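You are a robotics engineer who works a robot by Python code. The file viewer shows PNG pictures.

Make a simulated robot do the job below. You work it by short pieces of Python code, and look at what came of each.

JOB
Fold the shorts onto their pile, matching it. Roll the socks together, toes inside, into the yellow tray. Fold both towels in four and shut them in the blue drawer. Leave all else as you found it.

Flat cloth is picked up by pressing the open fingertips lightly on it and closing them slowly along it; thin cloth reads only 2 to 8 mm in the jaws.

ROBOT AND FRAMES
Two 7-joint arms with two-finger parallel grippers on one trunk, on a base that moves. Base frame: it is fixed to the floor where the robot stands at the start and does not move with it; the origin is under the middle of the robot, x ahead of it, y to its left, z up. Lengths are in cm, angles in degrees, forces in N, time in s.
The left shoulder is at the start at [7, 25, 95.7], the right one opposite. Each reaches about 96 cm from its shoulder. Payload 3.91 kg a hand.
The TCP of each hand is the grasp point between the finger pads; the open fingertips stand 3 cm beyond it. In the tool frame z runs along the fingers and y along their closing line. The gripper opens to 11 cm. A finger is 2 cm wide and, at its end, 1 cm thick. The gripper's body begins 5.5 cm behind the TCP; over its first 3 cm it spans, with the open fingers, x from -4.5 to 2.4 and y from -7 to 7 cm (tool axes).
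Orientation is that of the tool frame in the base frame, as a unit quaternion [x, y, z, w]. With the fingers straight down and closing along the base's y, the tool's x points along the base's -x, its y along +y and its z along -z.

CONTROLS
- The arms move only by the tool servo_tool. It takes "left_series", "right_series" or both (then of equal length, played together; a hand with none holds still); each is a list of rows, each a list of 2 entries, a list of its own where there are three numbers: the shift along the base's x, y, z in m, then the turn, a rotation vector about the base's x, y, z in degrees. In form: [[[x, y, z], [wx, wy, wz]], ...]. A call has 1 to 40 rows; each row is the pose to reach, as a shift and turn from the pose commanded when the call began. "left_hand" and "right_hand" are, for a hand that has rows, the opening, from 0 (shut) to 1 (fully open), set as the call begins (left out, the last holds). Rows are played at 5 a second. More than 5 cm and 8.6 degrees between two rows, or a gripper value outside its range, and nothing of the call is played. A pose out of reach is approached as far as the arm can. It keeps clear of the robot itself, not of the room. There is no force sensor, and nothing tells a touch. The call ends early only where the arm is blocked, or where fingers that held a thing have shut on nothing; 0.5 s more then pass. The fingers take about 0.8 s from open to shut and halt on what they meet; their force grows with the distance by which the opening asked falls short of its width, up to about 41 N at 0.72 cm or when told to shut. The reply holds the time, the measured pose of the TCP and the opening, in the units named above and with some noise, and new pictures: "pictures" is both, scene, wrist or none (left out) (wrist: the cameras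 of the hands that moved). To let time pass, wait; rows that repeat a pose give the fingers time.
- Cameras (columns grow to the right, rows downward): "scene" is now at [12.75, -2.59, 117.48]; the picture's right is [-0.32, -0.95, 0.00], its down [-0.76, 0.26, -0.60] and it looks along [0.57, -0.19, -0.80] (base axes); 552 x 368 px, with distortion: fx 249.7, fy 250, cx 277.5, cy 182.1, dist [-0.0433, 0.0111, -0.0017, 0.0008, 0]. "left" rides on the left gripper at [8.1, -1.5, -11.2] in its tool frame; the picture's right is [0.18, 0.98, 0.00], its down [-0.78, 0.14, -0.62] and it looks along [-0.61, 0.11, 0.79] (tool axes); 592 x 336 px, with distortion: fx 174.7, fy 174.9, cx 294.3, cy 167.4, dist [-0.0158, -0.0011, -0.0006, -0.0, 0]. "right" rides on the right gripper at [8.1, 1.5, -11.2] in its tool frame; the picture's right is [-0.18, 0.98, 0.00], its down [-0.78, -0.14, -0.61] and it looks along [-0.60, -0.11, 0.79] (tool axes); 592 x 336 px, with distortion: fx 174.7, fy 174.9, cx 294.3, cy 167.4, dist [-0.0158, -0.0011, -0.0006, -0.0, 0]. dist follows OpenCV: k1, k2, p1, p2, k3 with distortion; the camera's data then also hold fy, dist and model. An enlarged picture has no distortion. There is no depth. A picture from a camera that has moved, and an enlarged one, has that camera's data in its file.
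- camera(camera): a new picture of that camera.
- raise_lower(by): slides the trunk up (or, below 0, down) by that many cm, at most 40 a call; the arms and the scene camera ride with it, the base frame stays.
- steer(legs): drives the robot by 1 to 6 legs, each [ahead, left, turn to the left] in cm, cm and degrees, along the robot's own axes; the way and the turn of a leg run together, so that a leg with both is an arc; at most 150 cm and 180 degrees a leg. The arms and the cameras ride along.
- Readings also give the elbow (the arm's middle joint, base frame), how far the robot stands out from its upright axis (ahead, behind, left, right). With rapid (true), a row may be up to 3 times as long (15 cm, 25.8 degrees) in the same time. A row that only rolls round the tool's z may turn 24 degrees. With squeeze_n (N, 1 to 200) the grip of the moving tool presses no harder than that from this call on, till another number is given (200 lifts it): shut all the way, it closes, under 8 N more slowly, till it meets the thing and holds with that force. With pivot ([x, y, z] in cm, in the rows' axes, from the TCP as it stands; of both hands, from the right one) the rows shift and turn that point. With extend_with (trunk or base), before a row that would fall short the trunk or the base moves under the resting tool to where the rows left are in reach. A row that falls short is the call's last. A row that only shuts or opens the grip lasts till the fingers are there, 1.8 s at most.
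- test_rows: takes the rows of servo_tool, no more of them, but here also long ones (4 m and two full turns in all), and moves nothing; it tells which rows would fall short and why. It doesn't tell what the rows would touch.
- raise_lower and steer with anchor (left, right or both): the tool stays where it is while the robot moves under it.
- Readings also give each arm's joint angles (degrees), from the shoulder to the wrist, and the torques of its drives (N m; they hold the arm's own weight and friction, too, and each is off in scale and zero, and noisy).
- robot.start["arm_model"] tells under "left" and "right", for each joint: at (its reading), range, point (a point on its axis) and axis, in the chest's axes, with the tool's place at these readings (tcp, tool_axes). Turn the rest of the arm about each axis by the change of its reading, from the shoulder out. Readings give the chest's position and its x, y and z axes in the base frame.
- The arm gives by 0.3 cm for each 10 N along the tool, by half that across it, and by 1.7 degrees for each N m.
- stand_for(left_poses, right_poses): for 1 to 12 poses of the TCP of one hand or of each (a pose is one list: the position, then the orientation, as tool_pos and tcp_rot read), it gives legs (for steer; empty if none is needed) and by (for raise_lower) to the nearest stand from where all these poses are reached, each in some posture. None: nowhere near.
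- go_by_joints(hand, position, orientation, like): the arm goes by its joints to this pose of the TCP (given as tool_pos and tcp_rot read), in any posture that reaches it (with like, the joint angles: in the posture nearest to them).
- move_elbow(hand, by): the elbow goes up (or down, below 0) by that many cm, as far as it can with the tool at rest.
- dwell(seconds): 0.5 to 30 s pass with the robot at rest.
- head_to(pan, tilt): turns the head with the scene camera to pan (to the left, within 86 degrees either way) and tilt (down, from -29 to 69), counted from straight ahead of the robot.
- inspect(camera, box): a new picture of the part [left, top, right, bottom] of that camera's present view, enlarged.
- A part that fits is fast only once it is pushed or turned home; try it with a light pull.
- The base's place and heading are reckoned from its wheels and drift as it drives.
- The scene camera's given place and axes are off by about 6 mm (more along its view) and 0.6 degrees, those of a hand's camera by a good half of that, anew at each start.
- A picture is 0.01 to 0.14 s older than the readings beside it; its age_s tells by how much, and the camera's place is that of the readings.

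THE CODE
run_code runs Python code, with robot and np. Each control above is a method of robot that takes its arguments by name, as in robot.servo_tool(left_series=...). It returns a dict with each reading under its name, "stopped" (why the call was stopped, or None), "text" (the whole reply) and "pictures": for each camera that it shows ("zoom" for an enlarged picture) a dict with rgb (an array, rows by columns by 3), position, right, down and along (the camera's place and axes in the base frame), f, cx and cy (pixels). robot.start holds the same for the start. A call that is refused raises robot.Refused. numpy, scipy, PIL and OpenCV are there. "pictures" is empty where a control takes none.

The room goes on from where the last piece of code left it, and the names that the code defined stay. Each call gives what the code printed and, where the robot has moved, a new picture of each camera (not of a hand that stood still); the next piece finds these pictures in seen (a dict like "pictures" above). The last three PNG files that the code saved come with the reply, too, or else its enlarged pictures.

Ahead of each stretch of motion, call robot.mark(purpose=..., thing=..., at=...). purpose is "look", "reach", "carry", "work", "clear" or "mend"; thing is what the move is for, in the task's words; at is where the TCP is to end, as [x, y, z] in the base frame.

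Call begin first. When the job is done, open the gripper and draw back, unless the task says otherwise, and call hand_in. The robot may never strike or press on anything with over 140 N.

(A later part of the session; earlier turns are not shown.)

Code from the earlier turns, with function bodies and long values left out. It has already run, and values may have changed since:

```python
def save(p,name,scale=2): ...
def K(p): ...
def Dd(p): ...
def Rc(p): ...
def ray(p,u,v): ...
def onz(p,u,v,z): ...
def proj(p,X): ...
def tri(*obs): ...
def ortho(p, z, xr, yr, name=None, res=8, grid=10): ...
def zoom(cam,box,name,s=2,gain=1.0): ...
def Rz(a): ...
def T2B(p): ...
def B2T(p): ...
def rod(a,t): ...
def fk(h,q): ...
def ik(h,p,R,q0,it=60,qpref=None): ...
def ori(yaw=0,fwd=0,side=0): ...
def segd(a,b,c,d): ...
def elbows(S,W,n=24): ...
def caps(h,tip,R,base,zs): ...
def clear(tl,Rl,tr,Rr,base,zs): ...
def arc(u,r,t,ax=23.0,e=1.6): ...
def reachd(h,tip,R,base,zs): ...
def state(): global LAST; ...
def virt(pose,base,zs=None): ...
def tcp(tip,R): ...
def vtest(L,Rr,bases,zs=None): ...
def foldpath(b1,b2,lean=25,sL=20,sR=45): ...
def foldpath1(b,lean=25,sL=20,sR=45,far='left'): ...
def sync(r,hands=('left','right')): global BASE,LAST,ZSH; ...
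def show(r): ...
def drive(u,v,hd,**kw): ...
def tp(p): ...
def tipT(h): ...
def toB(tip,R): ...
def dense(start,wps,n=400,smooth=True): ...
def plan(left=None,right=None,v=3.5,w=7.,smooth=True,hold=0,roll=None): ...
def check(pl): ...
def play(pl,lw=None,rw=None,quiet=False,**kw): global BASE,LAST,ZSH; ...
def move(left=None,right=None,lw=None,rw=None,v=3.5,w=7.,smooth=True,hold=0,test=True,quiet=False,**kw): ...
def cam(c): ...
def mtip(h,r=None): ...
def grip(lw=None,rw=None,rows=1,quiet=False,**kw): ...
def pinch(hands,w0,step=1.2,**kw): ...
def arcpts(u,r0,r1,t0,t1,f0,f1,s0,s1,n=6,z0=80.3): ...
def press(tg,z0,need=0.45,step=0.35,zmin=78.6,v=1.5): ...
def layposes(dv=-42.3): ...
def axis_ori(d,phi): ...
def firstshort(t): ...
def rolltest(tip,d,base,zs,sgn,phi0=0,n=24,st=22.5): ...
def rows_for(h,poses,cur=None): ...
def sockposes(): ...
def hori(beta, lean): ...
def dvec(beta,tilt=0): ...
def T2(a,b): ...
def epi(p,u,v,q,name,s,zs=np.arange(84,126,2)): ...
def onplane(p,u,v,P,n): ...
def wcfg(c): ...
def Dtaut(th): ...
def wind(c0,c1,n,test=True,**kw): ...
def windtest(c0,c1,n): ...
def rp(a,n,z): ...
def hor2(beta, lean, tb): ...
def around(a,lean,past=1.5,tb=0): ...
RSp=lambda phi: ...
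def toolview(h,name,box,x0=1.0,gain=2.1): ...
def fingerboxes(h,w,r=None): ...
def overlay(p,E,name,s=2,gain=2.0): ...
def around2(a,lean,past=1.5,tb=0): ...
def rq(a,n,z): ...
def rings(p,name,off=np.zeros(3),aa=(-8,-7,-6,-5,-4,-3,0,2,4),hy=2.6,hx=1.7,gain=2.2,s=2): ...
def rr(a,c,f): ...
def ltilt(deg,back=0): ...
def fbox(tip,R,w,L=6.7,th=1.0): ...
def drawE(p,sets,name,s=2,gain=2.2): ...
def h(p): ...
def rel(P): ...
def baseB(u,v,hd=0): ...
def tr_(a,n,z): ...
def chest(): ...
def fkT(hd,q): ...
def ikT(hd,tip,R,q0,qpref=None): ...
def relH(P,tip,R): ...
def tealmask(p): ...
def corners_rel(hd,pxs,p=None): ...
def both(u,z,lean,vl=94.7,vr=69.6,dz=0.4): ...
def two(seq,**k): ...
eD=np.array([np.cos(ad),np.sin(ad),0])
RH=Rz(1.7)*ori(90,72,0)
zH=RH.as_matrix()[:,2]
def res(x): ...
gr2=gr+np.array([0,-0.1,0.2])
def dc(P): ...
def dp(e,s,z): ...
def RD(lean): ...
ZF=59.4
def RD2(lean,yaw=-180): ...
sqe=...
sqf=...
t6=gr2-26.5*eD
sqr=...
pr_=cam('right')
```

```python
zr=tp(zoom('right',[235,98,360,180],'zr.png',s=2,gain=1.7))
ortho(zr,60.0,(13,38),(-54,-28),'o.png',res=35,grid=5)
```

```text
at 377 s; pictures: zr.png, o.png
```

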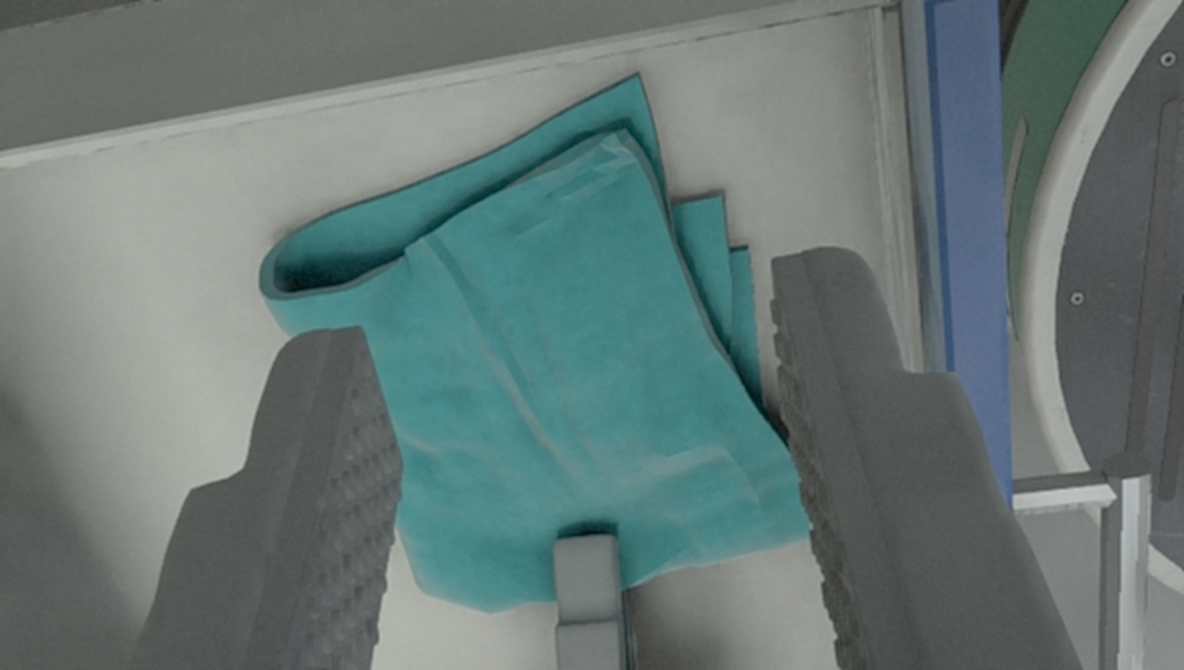

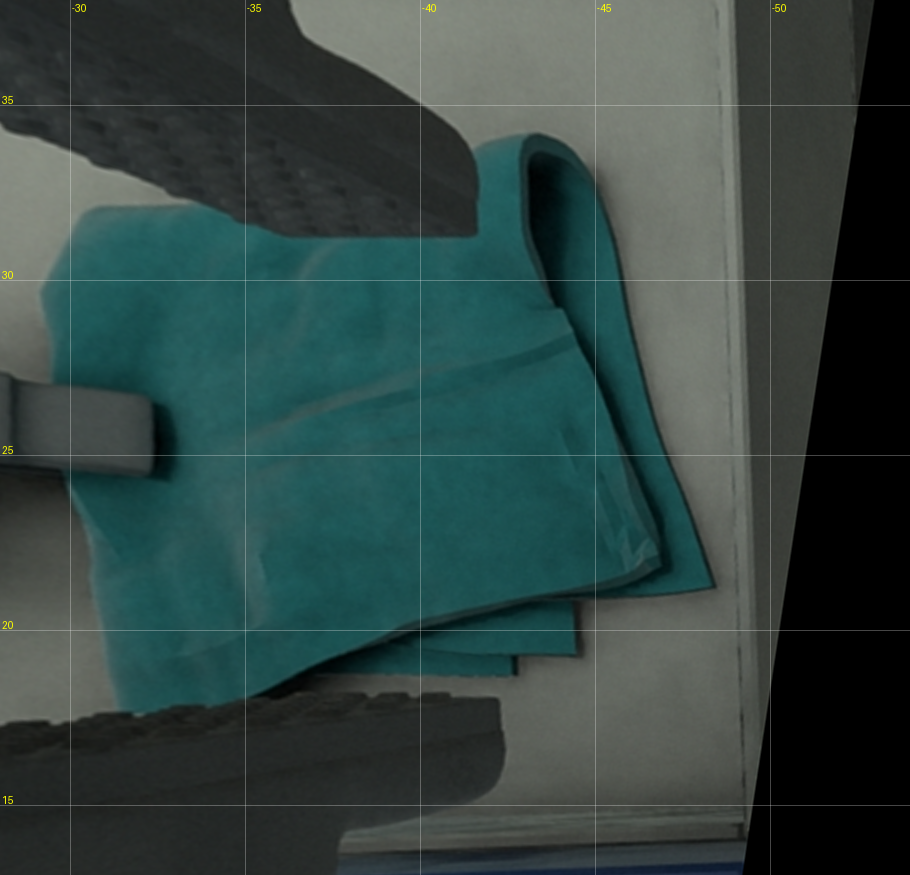

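```python
robot.mark(purpose='clear',thing='teal towel',at=list(T2B(dp(14,11,86))))
r=move(left=[(dp(12.5,0.1,ZF+2.9),RD2(43))],lw=2.6,v=1,hold=1,squeeze_n=200)
sq=[(dp(12.5,2.0,ZF+3.4),RD2(42)),(dp(12.5,3.6,ZF+6.5),RD2(36)),(dp(12.5,7,ZF+16),RD2(20,-150)),(dp(13,12,82),RD2(8,-90))]
print(check(plan(left=sq,v=2.5,w=8)))
r=move(left=sq,v=2.5,w=8)
zr=tp(zoom('right',[235,98,360,180],'zr.png',s=2,gain=1.7))
zs=tp(zoom('scene',[290,195,370,255],'zs.png',s=2,gain=1.8))
zl=tp(zoom('left',[190,40,410,200],'zl.png',s=2,gain=1.8))
```

```text
t 377.2 stop=None base(T) [-22.44 -20.31] hd -0.8 zs 125.3
 left tip(T) [ 26.01 -32.76  62.36] err [-0.03 -0.02  0.07] 0.4deg w 2.64 q [49, 13, -104, 69, 90, -20, -134]
 right tip(T) [ 19.95 -54.11  86.02] err [-0.05 -0.11  0.02] 0.2deg w 4.48 q [73, 70, -101, 125, 64, -69, -30]
every row is in reach
t 381.3 stop=None base(T) [-22.44 -20.32] hd -0.8 zs 125.4
 left tip(T) [ 26.08 -20.9   82.  ] err [-0.1  -0.05 -0.  ] 0.3deg w 2.64 q [66, 24, -94, 103, 66, -74, -6]
 right tip(T) [ 19.96 -54.12  86.  ] err [-0.05 -0.12  0.  ] 0.2deg w 4.48 q [73, 70, -101, 125, 64, -69, -30]
at 381 s; pictures: scene, left, zr.png, zs.png, zl.png
```

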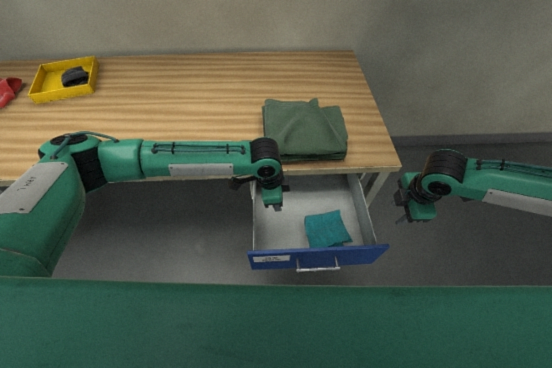

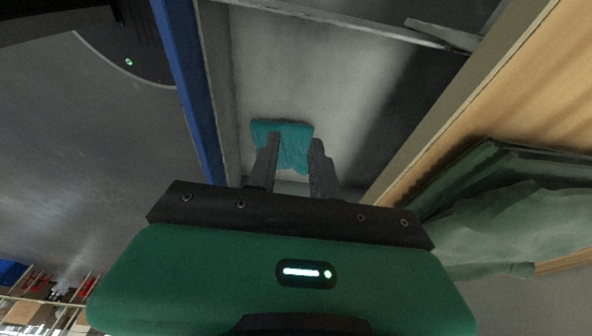

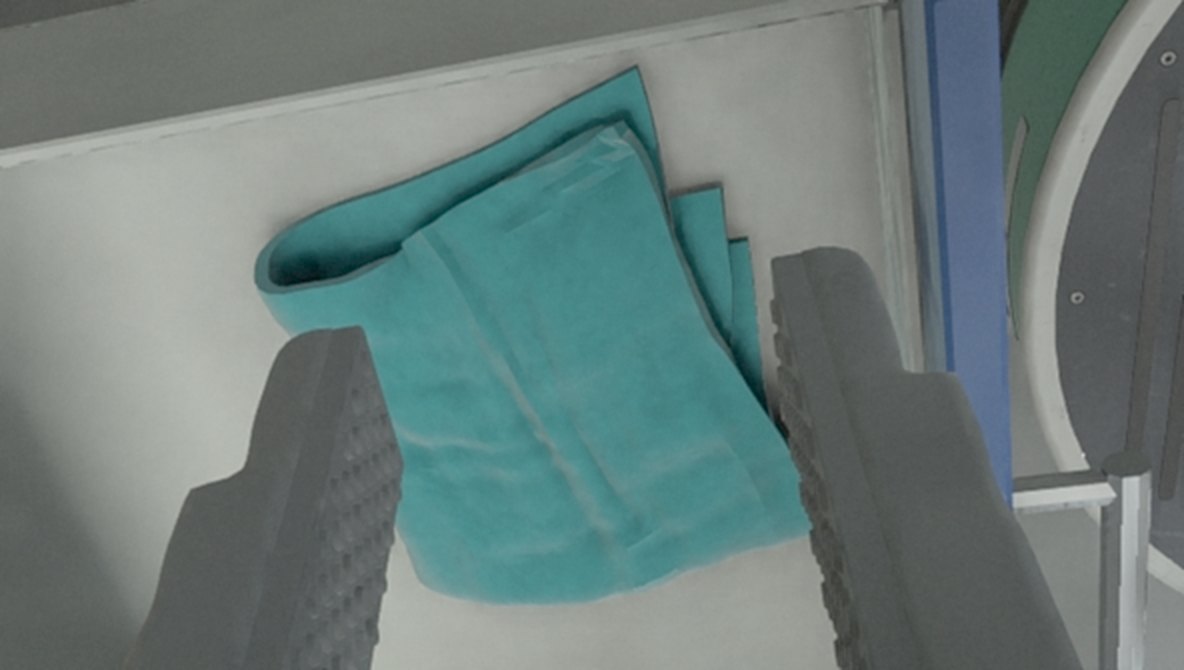

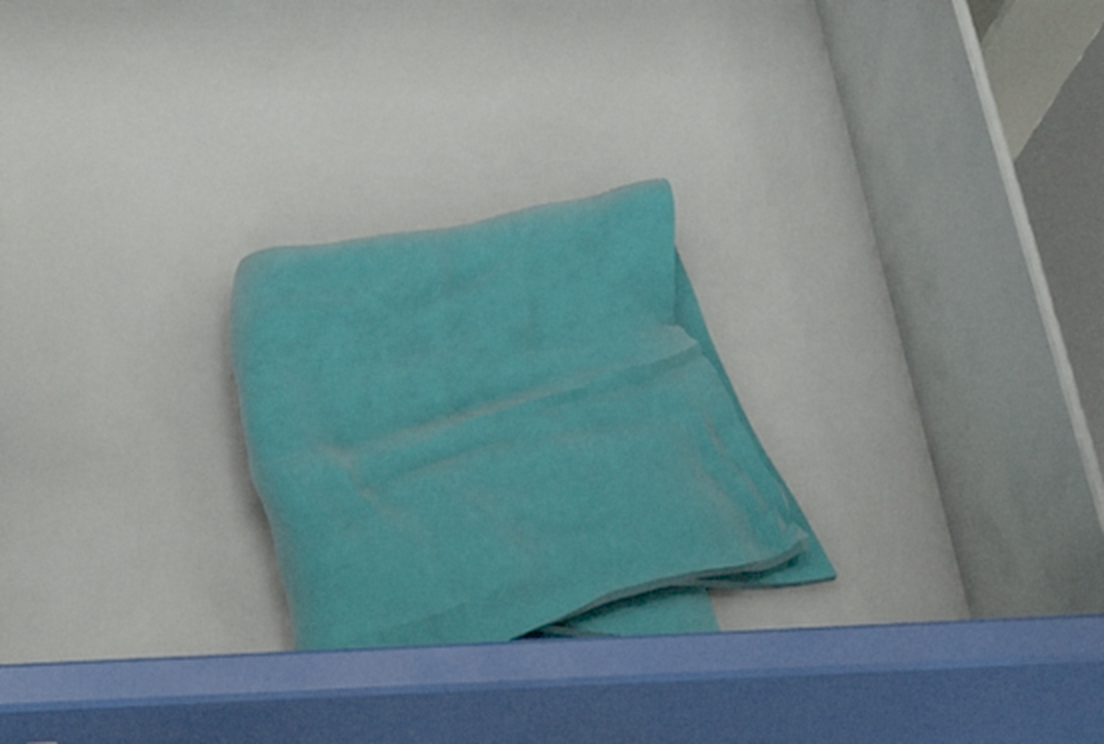

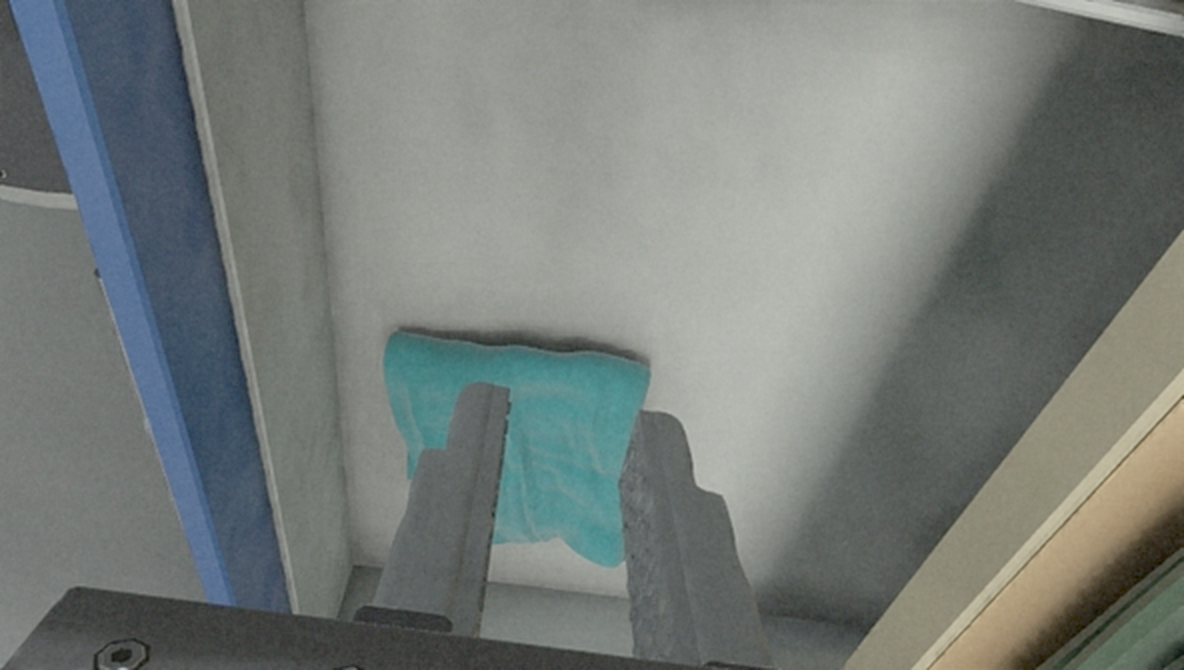

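```python
print('L1',tri((zr,*h((622,125))),(zs,*h((807,540)))))
c2=tri((zr,*h((638,67))),(zs,*h((836,577)))); print('L2',c2)
print('tube',tri((zr,*h((256,275))),(zs,*h((668,185)))))
print('crease end',tri((zr,*h((403,245))),(zs,*h((672,326)))))
for z in (59.0,59.5,60): print(z,'L2',onz(zr,*h((638,67)),z),'L3',onz(zr,*h((722,187)),z+0.4),'L4',onz(zr,*h((748,240)),z))
ortho(zr,59.6,(13,38),(-54,-28),'o.png',res=35,grid=5)
ortho(zl,60.5,(13,38),(-54,-28),'o2.png',res=35,grid=5)
```

```text
L1 (array([ 21.98, -47.48,  61.64]), [0.26, 0.26])
L2 (array([ 21.4 , -48.55,  60.26]), [0.21, 0.21])
tube (array([ 33.22, -44.92,  62.54]), [0.11, 0.11])
crease end (array([ 29.02, -44.67,  61.28]), [0.17, 0.17])
59.0 L2 [ 21.33 -48.21  59.  ] L3 [ 19.32 -44.43  59.4 ] L4 [ 18.73 -42.42  59.  ]
59.5 L2 [ 21.28 -48.38  59.5 ] L3 [ 19.29 -44.65  59.9 ] L4 [ 18.72 -42.66  59.5 ]
60 L2 [ 21.23 -48.56  60.  ] L3 [ 19.27 -44.87  60.4 ] L4 [ 18.7 -42.9  60. ]
at 381 s; pictures: o.png, o2.png
```

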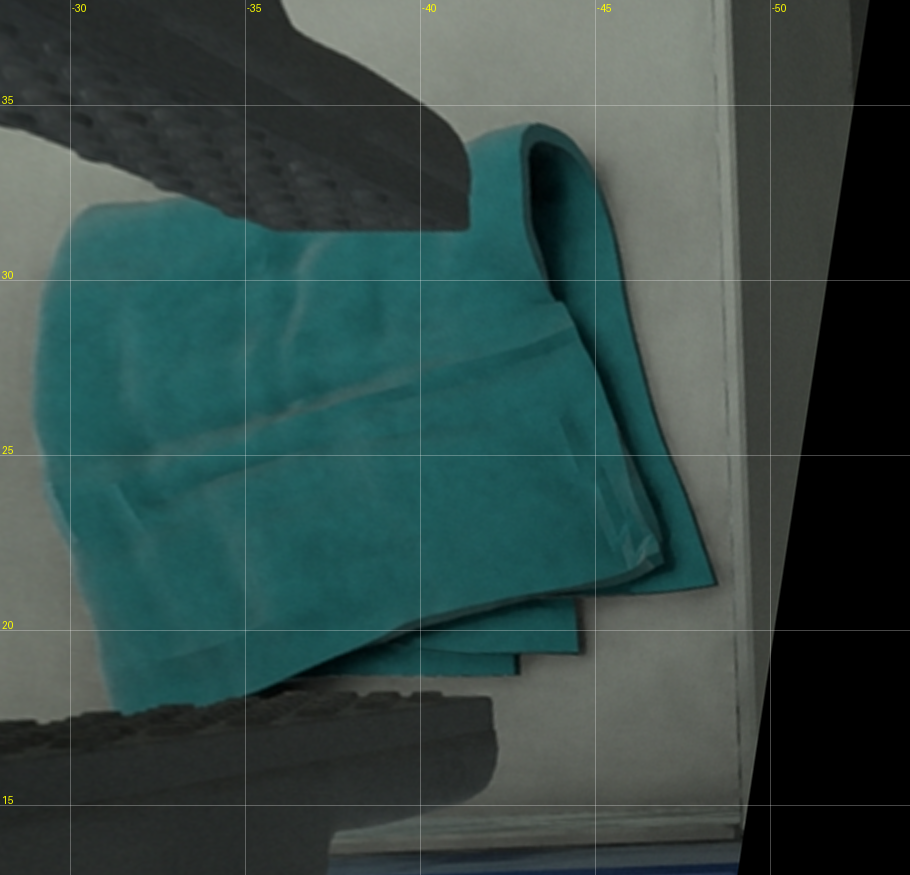

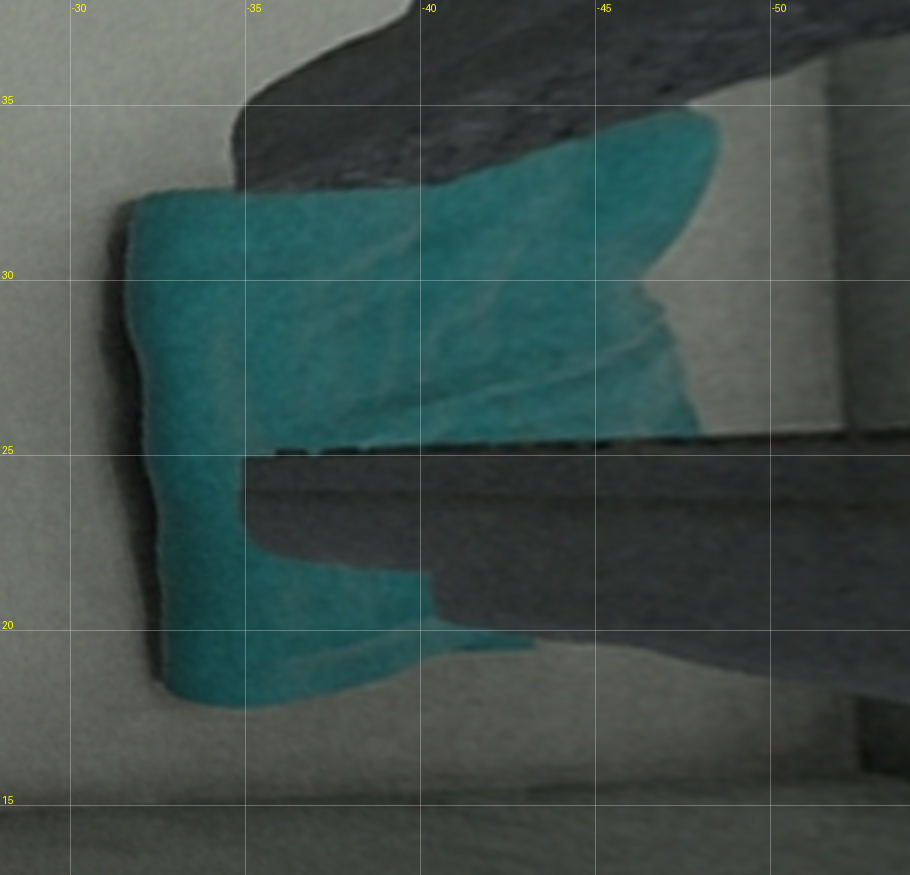

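```python
RC=ori(105,0,0)
robot.mark(purpose='mend',thing='teal towel: match the top corner',at=list(T2B(np.array([23.8,-46.7,63.]))))
pl=plan(right=[(np.array([23.5,-48,78.]),ori(100,2,0)),(np.array([23.8,-46.7,68.]),RC),(np.array([23.8,-46.7,62.6]),RC)],v=3.0)
print(check(pl))
r=play(pl,rw=3.4)
zr=tp(zoom('right',[170,50,420,200],'zr.png',s=2,gain=1.7))
zl=tp(zoom('left',[230,100,350,190],'zl.png',s=2,gain=1.8))
```

```text
every row is in reach
t 383.8 stop=None base(T) [-22.44 -20.32] hd -0.8 zs 125.3
 left tip(T) [ 26.07 -20.86  82.01] err [-0.12 -0.02  0.01] 0.3deg w 2.64 q [66, 24, -94, 103, 66, -74, -6]
 right tip(T) [ 23.64 -46.68  62.56] err [-0.15  0.01 -0.04] 0.3deg w 3.36 q [57, 42, -108, 91, 58, -53, -42]
at 384 s; pictures: scene, right, zr.png, zl.png
```

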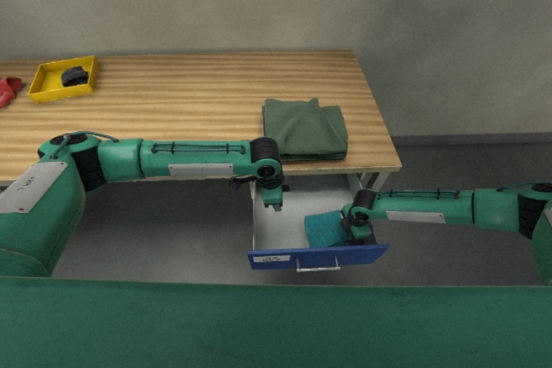

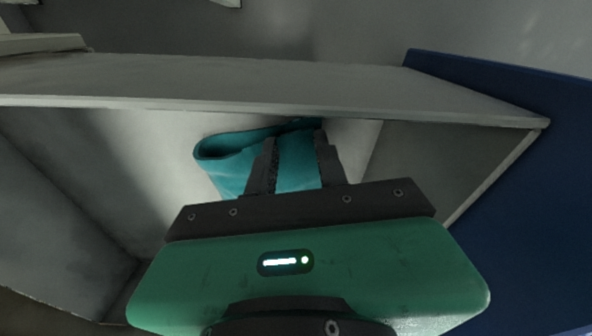

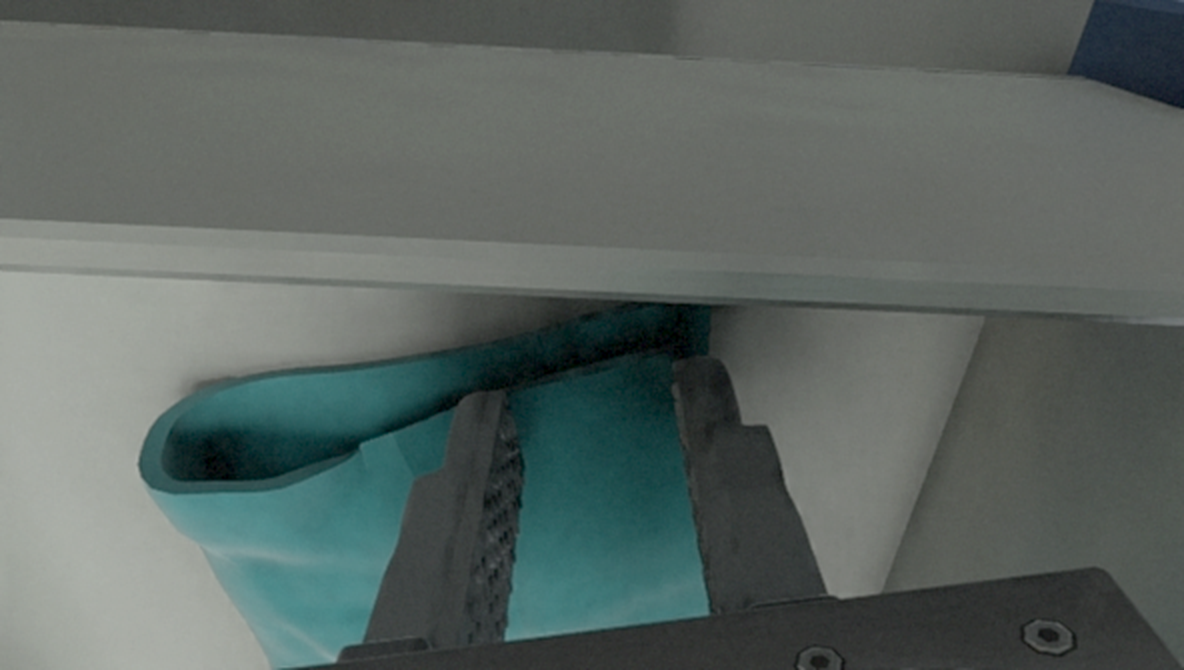

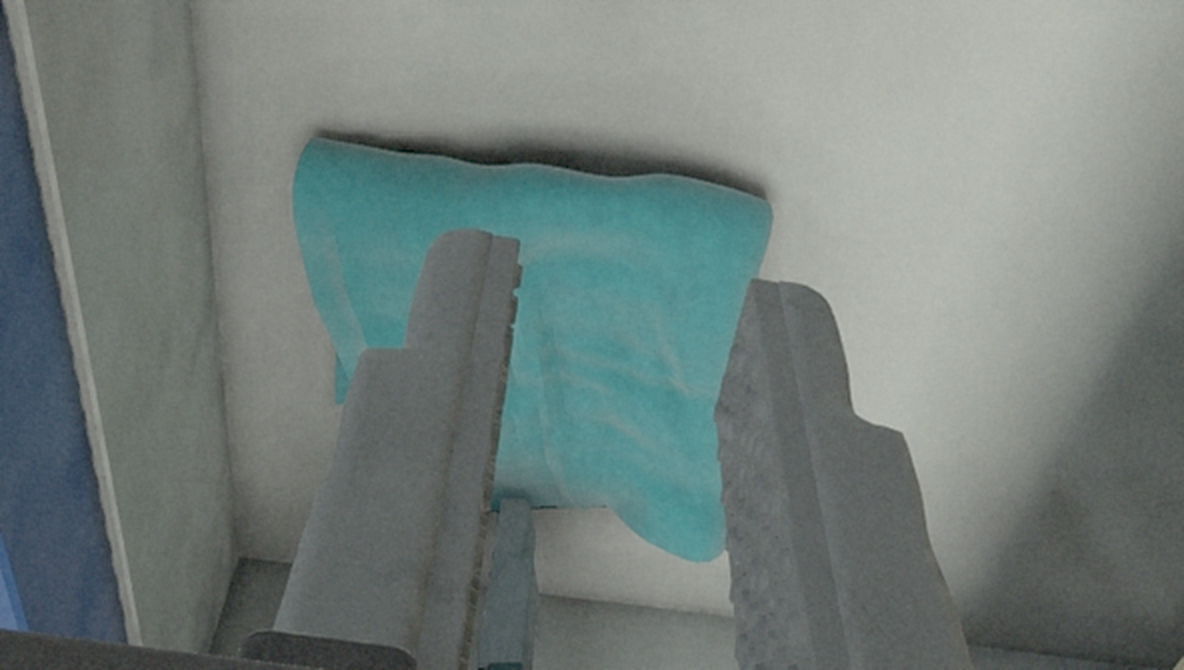

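```python
zz=press({'right':(24.4,-46.5,RC)},{'right':60.3},need=0.42,step=0.35,zmin=58.3)
r=grip(rw=0,squeeze_n=7.5)
r=grip(rw=0,squeeze_n=25)
zr=tp(zoom('right',[170,50,420,200],'zr.png',s=2,gain=1.7))
zs=tp(zoom('scene',[290,195,370,255],'zs.png',s=2,gain=1.8))
```

```text
right cmd 60.30 at 61.09 lag 0.79 [14.0, 6.51, 2.43, 0.18]
t 385.7 stop=None base(T) [-22.44 -20.31] hd -0.8 zs 125.3
 left tip(T) [ 26.06 -20.81  82.01] err [-0.13  0.04  0.01] 0.3deg w 2.64 q [66, 24, -94, 102, 66, -74, -6]
 right tip(T) [ 24.56 -46.41  61.08] err [0.16 0.08 0.78] 0.2deg w 2.68 q [56, 40, -108, 87, 59, -52, -44]
t 386.9 stop=None base(T) [-22.44 -20.31] hd -0.8 zs 125.3
 left tip(T) [ 26.04 -20.8   82.04] err [-0.15  0.04  0.04] 0.3deg w 2.64 q [66, 24, -94, 103, 66, -74, -6]
 right tip(T) [ 24.71 -46.33  61.14] err [0.28 0.16 0.84] 0.7deg w 0.80 q [56, 41, -108, 88, 58, -51, -44]
at 387 s; pictures: scene, right, zr.png, zs.png
```

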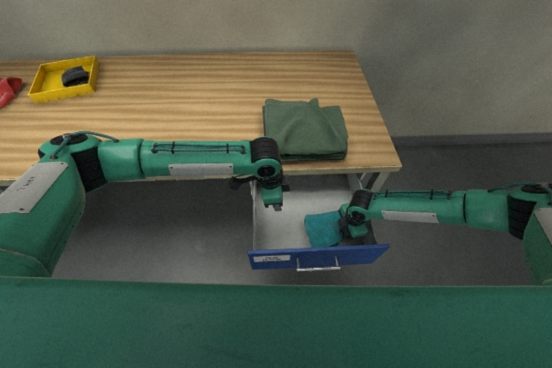

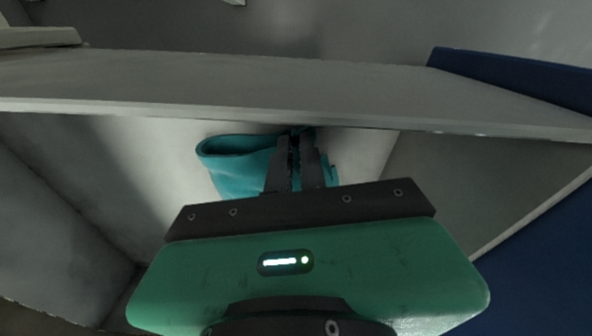

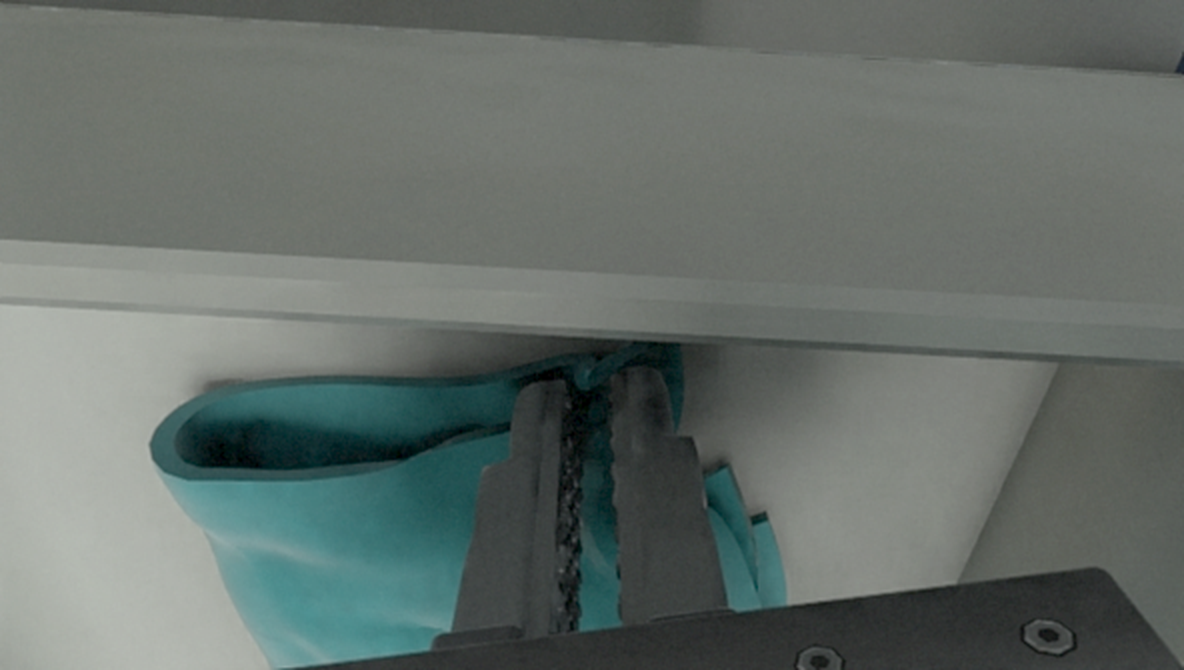

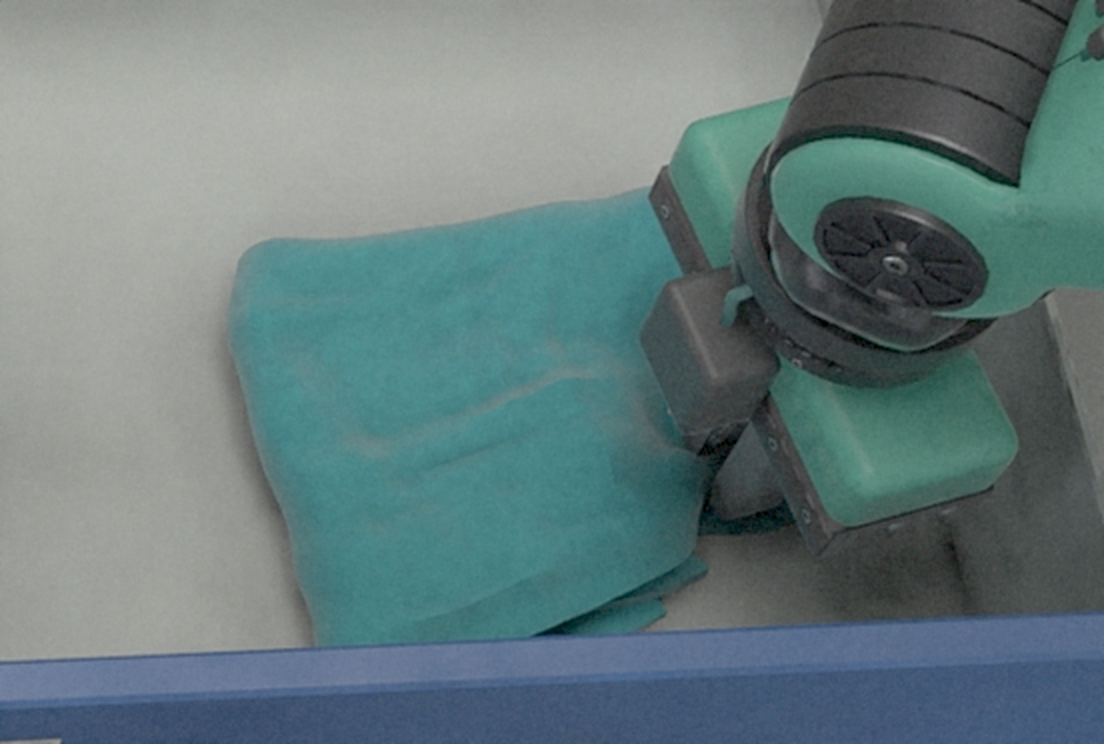

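```python
r=move(right=[(np.array([24.2,-45.5,63.5]),RC),(np.array([23.2,-41.5,68.0]),ori(100,-6,0))],v=1.3)
zr=tp(zoom('right',[150,50,420,220],'zr.png',s=2,gain=1.7))
zs=tp(zoom('scene',[290,195,370,255],'zs.png',s=2,gain=1.8))
zl=tp(zoom('left',[230,100,350,190],'zl.png',s=2,gain=1.8))
```

```text
t 389.0 stop=None base(T) [-22.44 -20.32] hd -0.8 zs 125.3
 left tip(T) [ 26.09 -20.85  82.04] err [-0.1  -0.    0.04] 0.3deg w 2.64 q [66, 24, -94, 103, 66, -74, -6]
 right tip(T) [ 23.18 -41.55  68.06] err [-0.01 -0.04  0.06] 0.2deg w 0.60 q [61, 40, -105, 96, 66, -63, -36]
at 390 s; pictures: scene, right, zr.png, zs.png, zl.png
```

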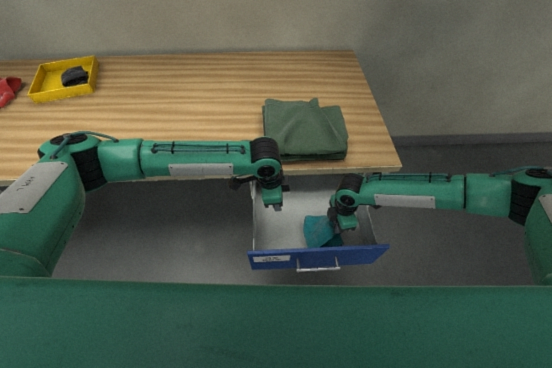

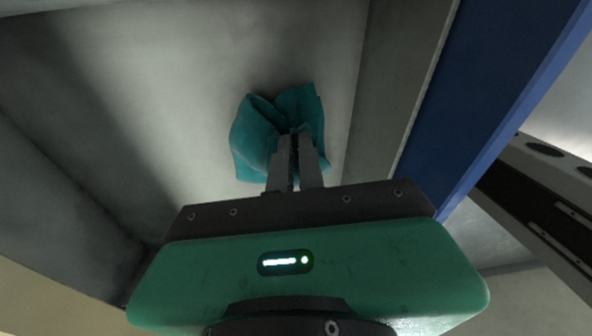

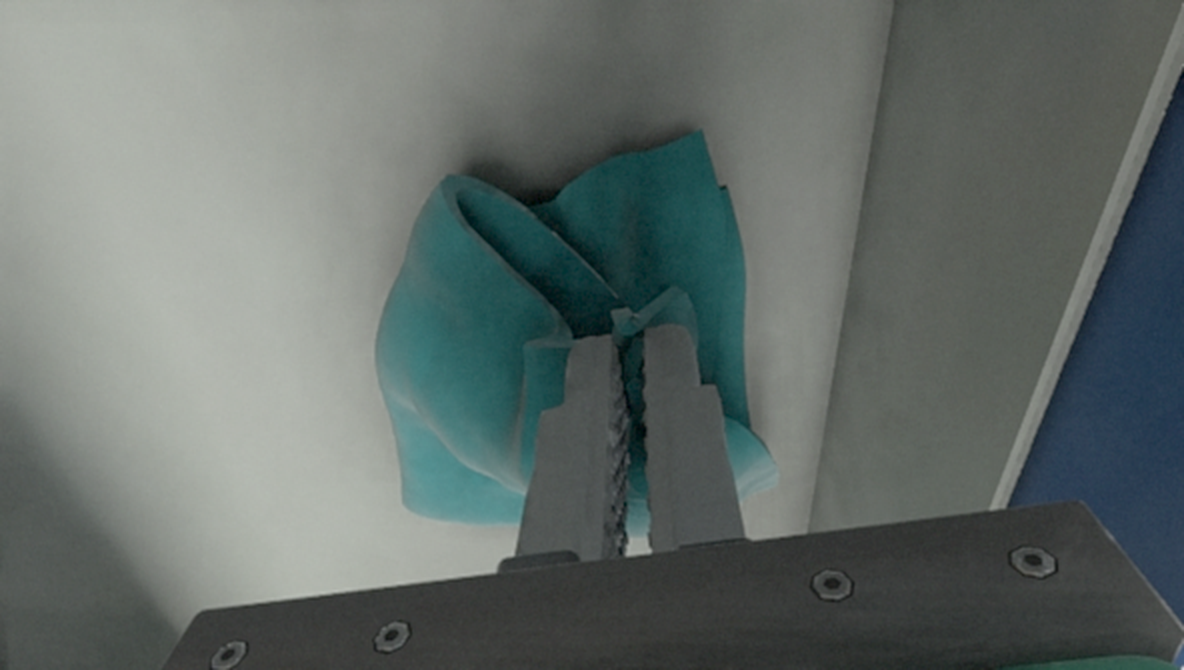

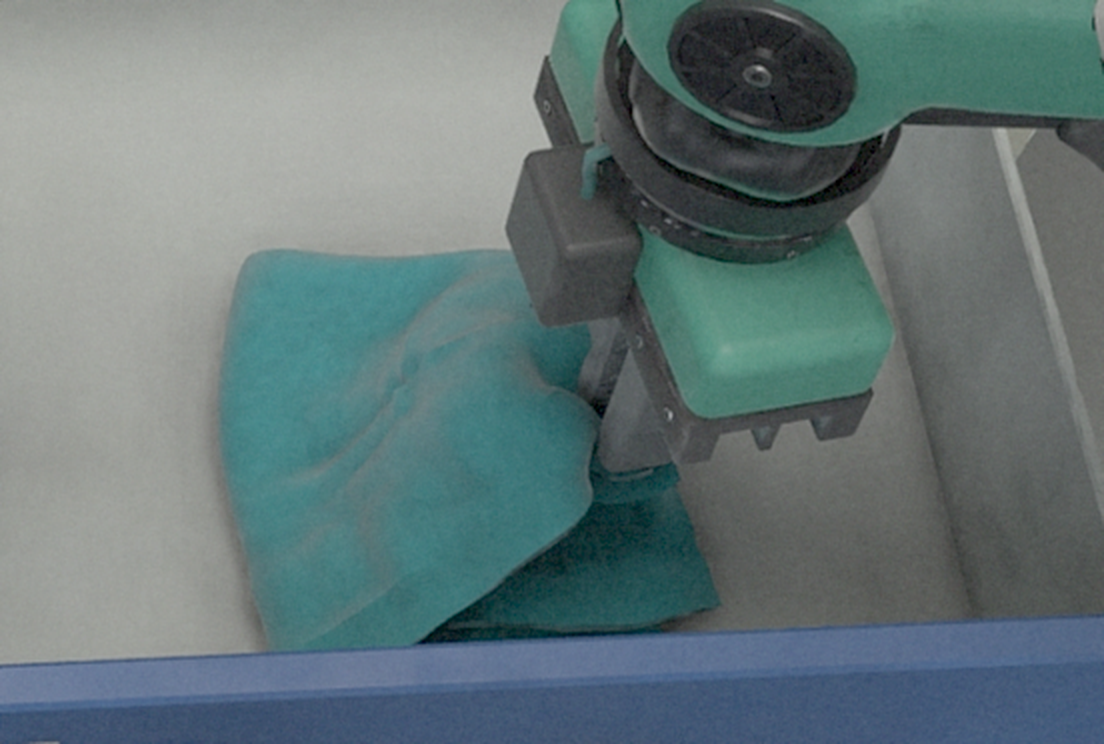

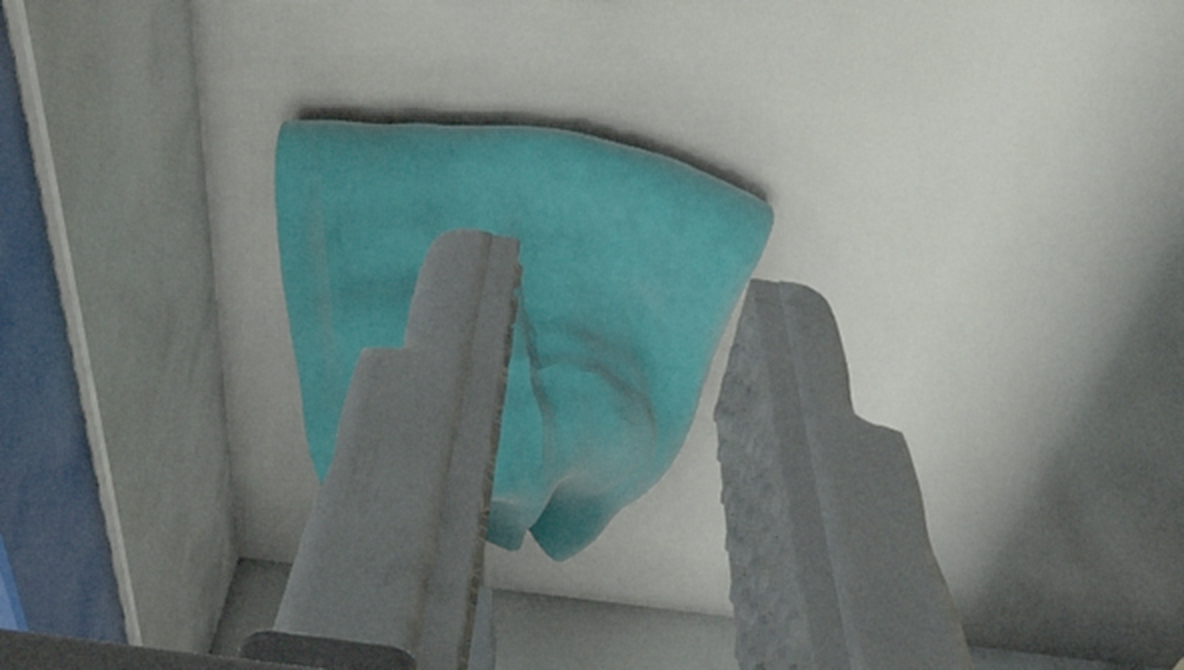

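```python
zr2=tp(zoom('right',[225,70,345,140],'zr2.png',s=2,gain=2.0))
ortho(zr,60.8,(13,38),(-54,-28),'o.png',res=35,grid=5)
print('L3',tri((zr,*h((701,130))),(zs,*h((719,605)))), onz(zr,*h((701,130)),61.0),'L4',onz(zr,*h((727,187)),60.7))
print('edge',onz(zr,*h((620,155)),61.2),onz(zr,*h((553,203)),61.0),'tube',tri((zr,*h((450,177))),(zl,*h((558,560)))))
```

```text
L3 (array([ 20.48, -44.99,  60.65]), [0.32, 0.32]) [ 20.34 -45.3   61.  ] L4 [ 19.36 -43.59  60.7 ]
edge [ 22.73 -44.74  61.2 ] [ 24.76 -43.4   61.  ] tube (array([ 27.68, -45.14,  64.48]), [0.49, 0.49])
at 390 s; pictures: zr2.png, o.png
```

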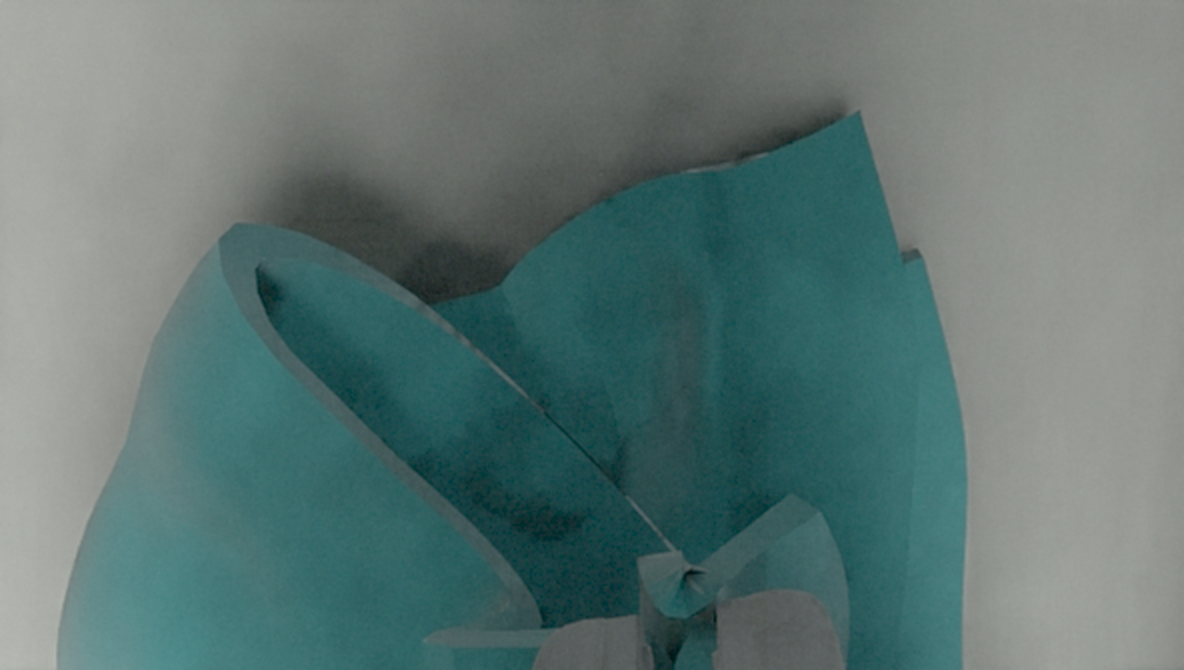

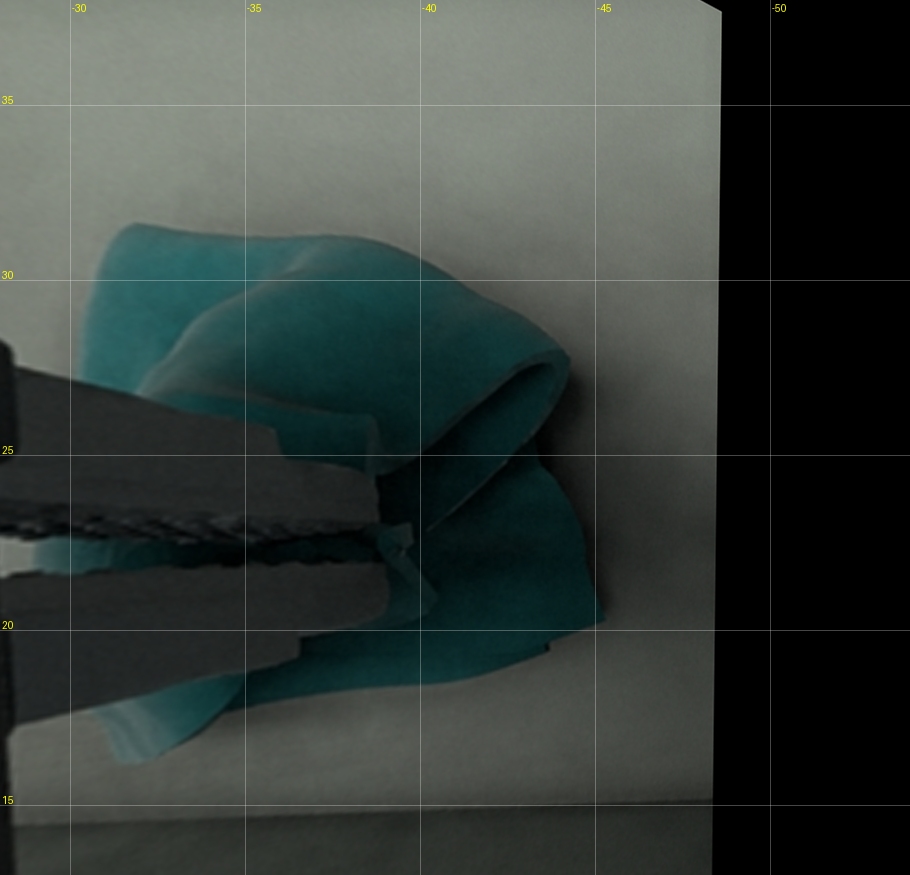

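```python
sqr=[(np.array([22.3,-36,72.]),ori(97,-12,0)),(np.array([21.3,-28.5,74.]),ori(94,-16,4)),(np.array([20.8,-21.5,70.5]),ori(92,-18,12)),(np.array([20.8,-17.2,64.5]),ori(92,-18,18))]
sql=[(np.array([25,-12,90.]),ori(-90,0,-8)),(np.array([24,-2,94.]),ori(-90,0,-8)),(np.array([24,4,95.]),ori(-90,0,-8)),(np.array([24,6,95.]),ori(-90,0,-8))]
pl=plan(left=sql,right=sqr,v=2.2,w=6)
print(check(pl))
robot.mark(purpose='mend',thing='teal towel: open the second fold',at=list(T2B(sqr[-1][0])))
if 'every row' in str(check(pl)):
    r=play(pl)
    zr=tp(zoom('right',[120,0,460,220],'zr.png',s=2,gain=1.7))
    zs=tp(zoom('scene',[250,185,370,265],'zs.png',s=2,gain=1.8))
```

```text
every row is in reach
t 394.5 stop=None base(T) [-22.44 -20.32] hd -0.8 zs 125.4
 left tip(T) [23.95  5.98 95.03] err [-0.04 -0.01  0.03] 0.3deg w 2.64 q [75, 65, -86, 124, 83, -78, -31]
 right tip(T) [ 20.74 -17.23  64.48] err [-0.06 -0.02 -0.01] 0.3deg w 0.56 q [51, 15, -97, 75, 82, -59, -38]
at 395 s; pictures: scene, right, left, zr.png, zs.png
```

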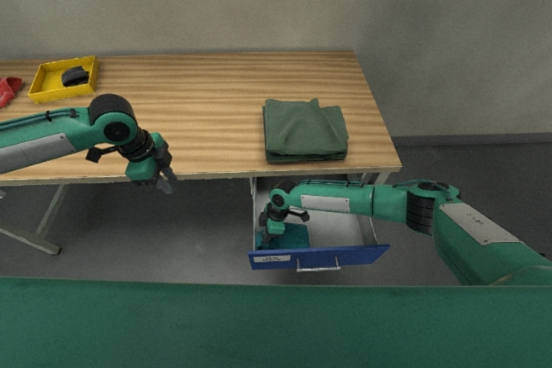

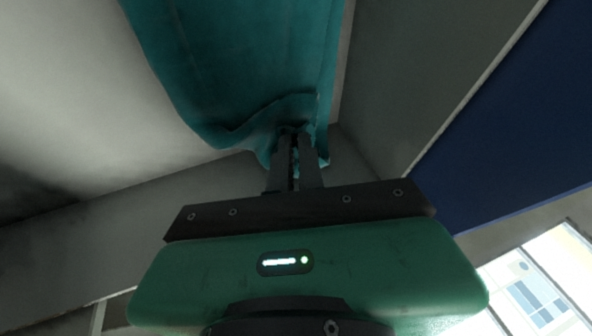

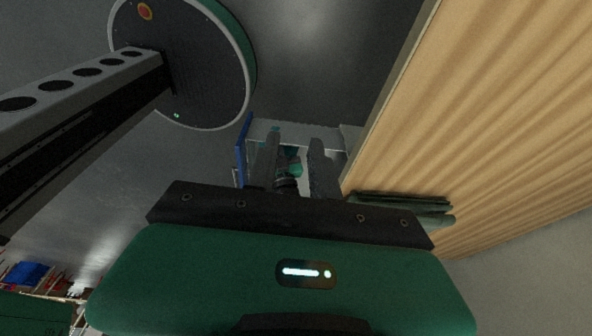

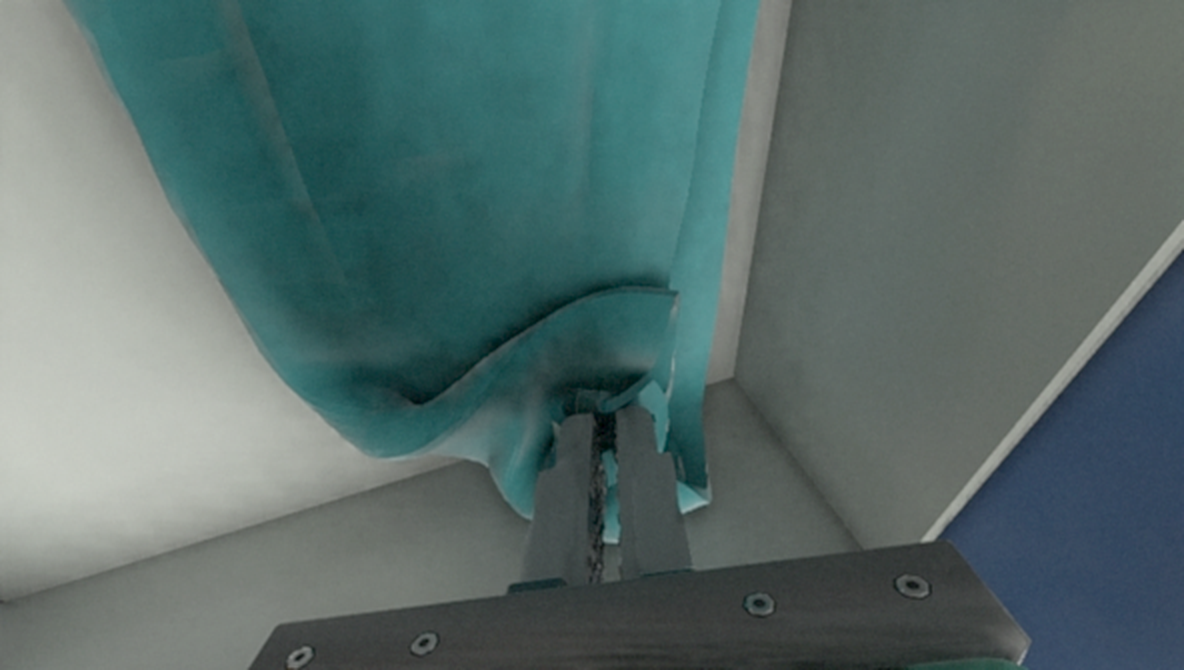

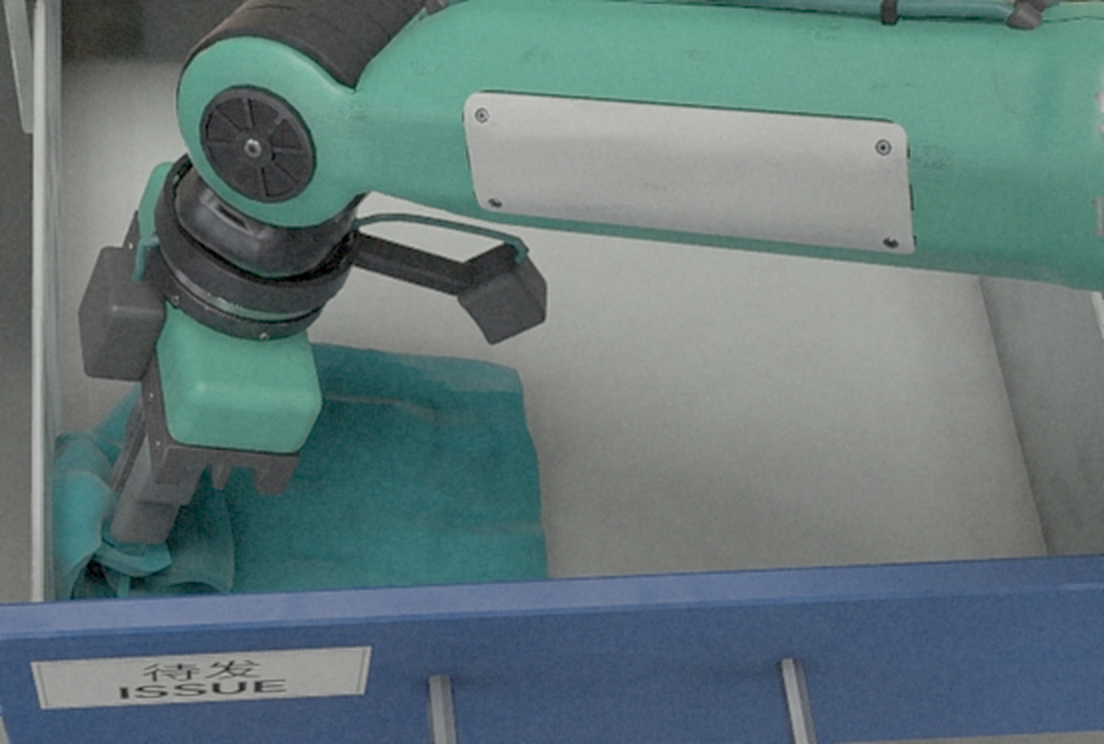

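```python
pr_=cam('right'); save(pr_,'r.png')
zs=tp(zoom('scene',[250,210,325,260],'zs.png',s=2,gain=2.0))
ortho(zs,61.0,(15,38),(-42,-10),'o.png',res=30,grid=5)
```

```text
at 395 s; pictures: r.png, zs.png, o.png
```

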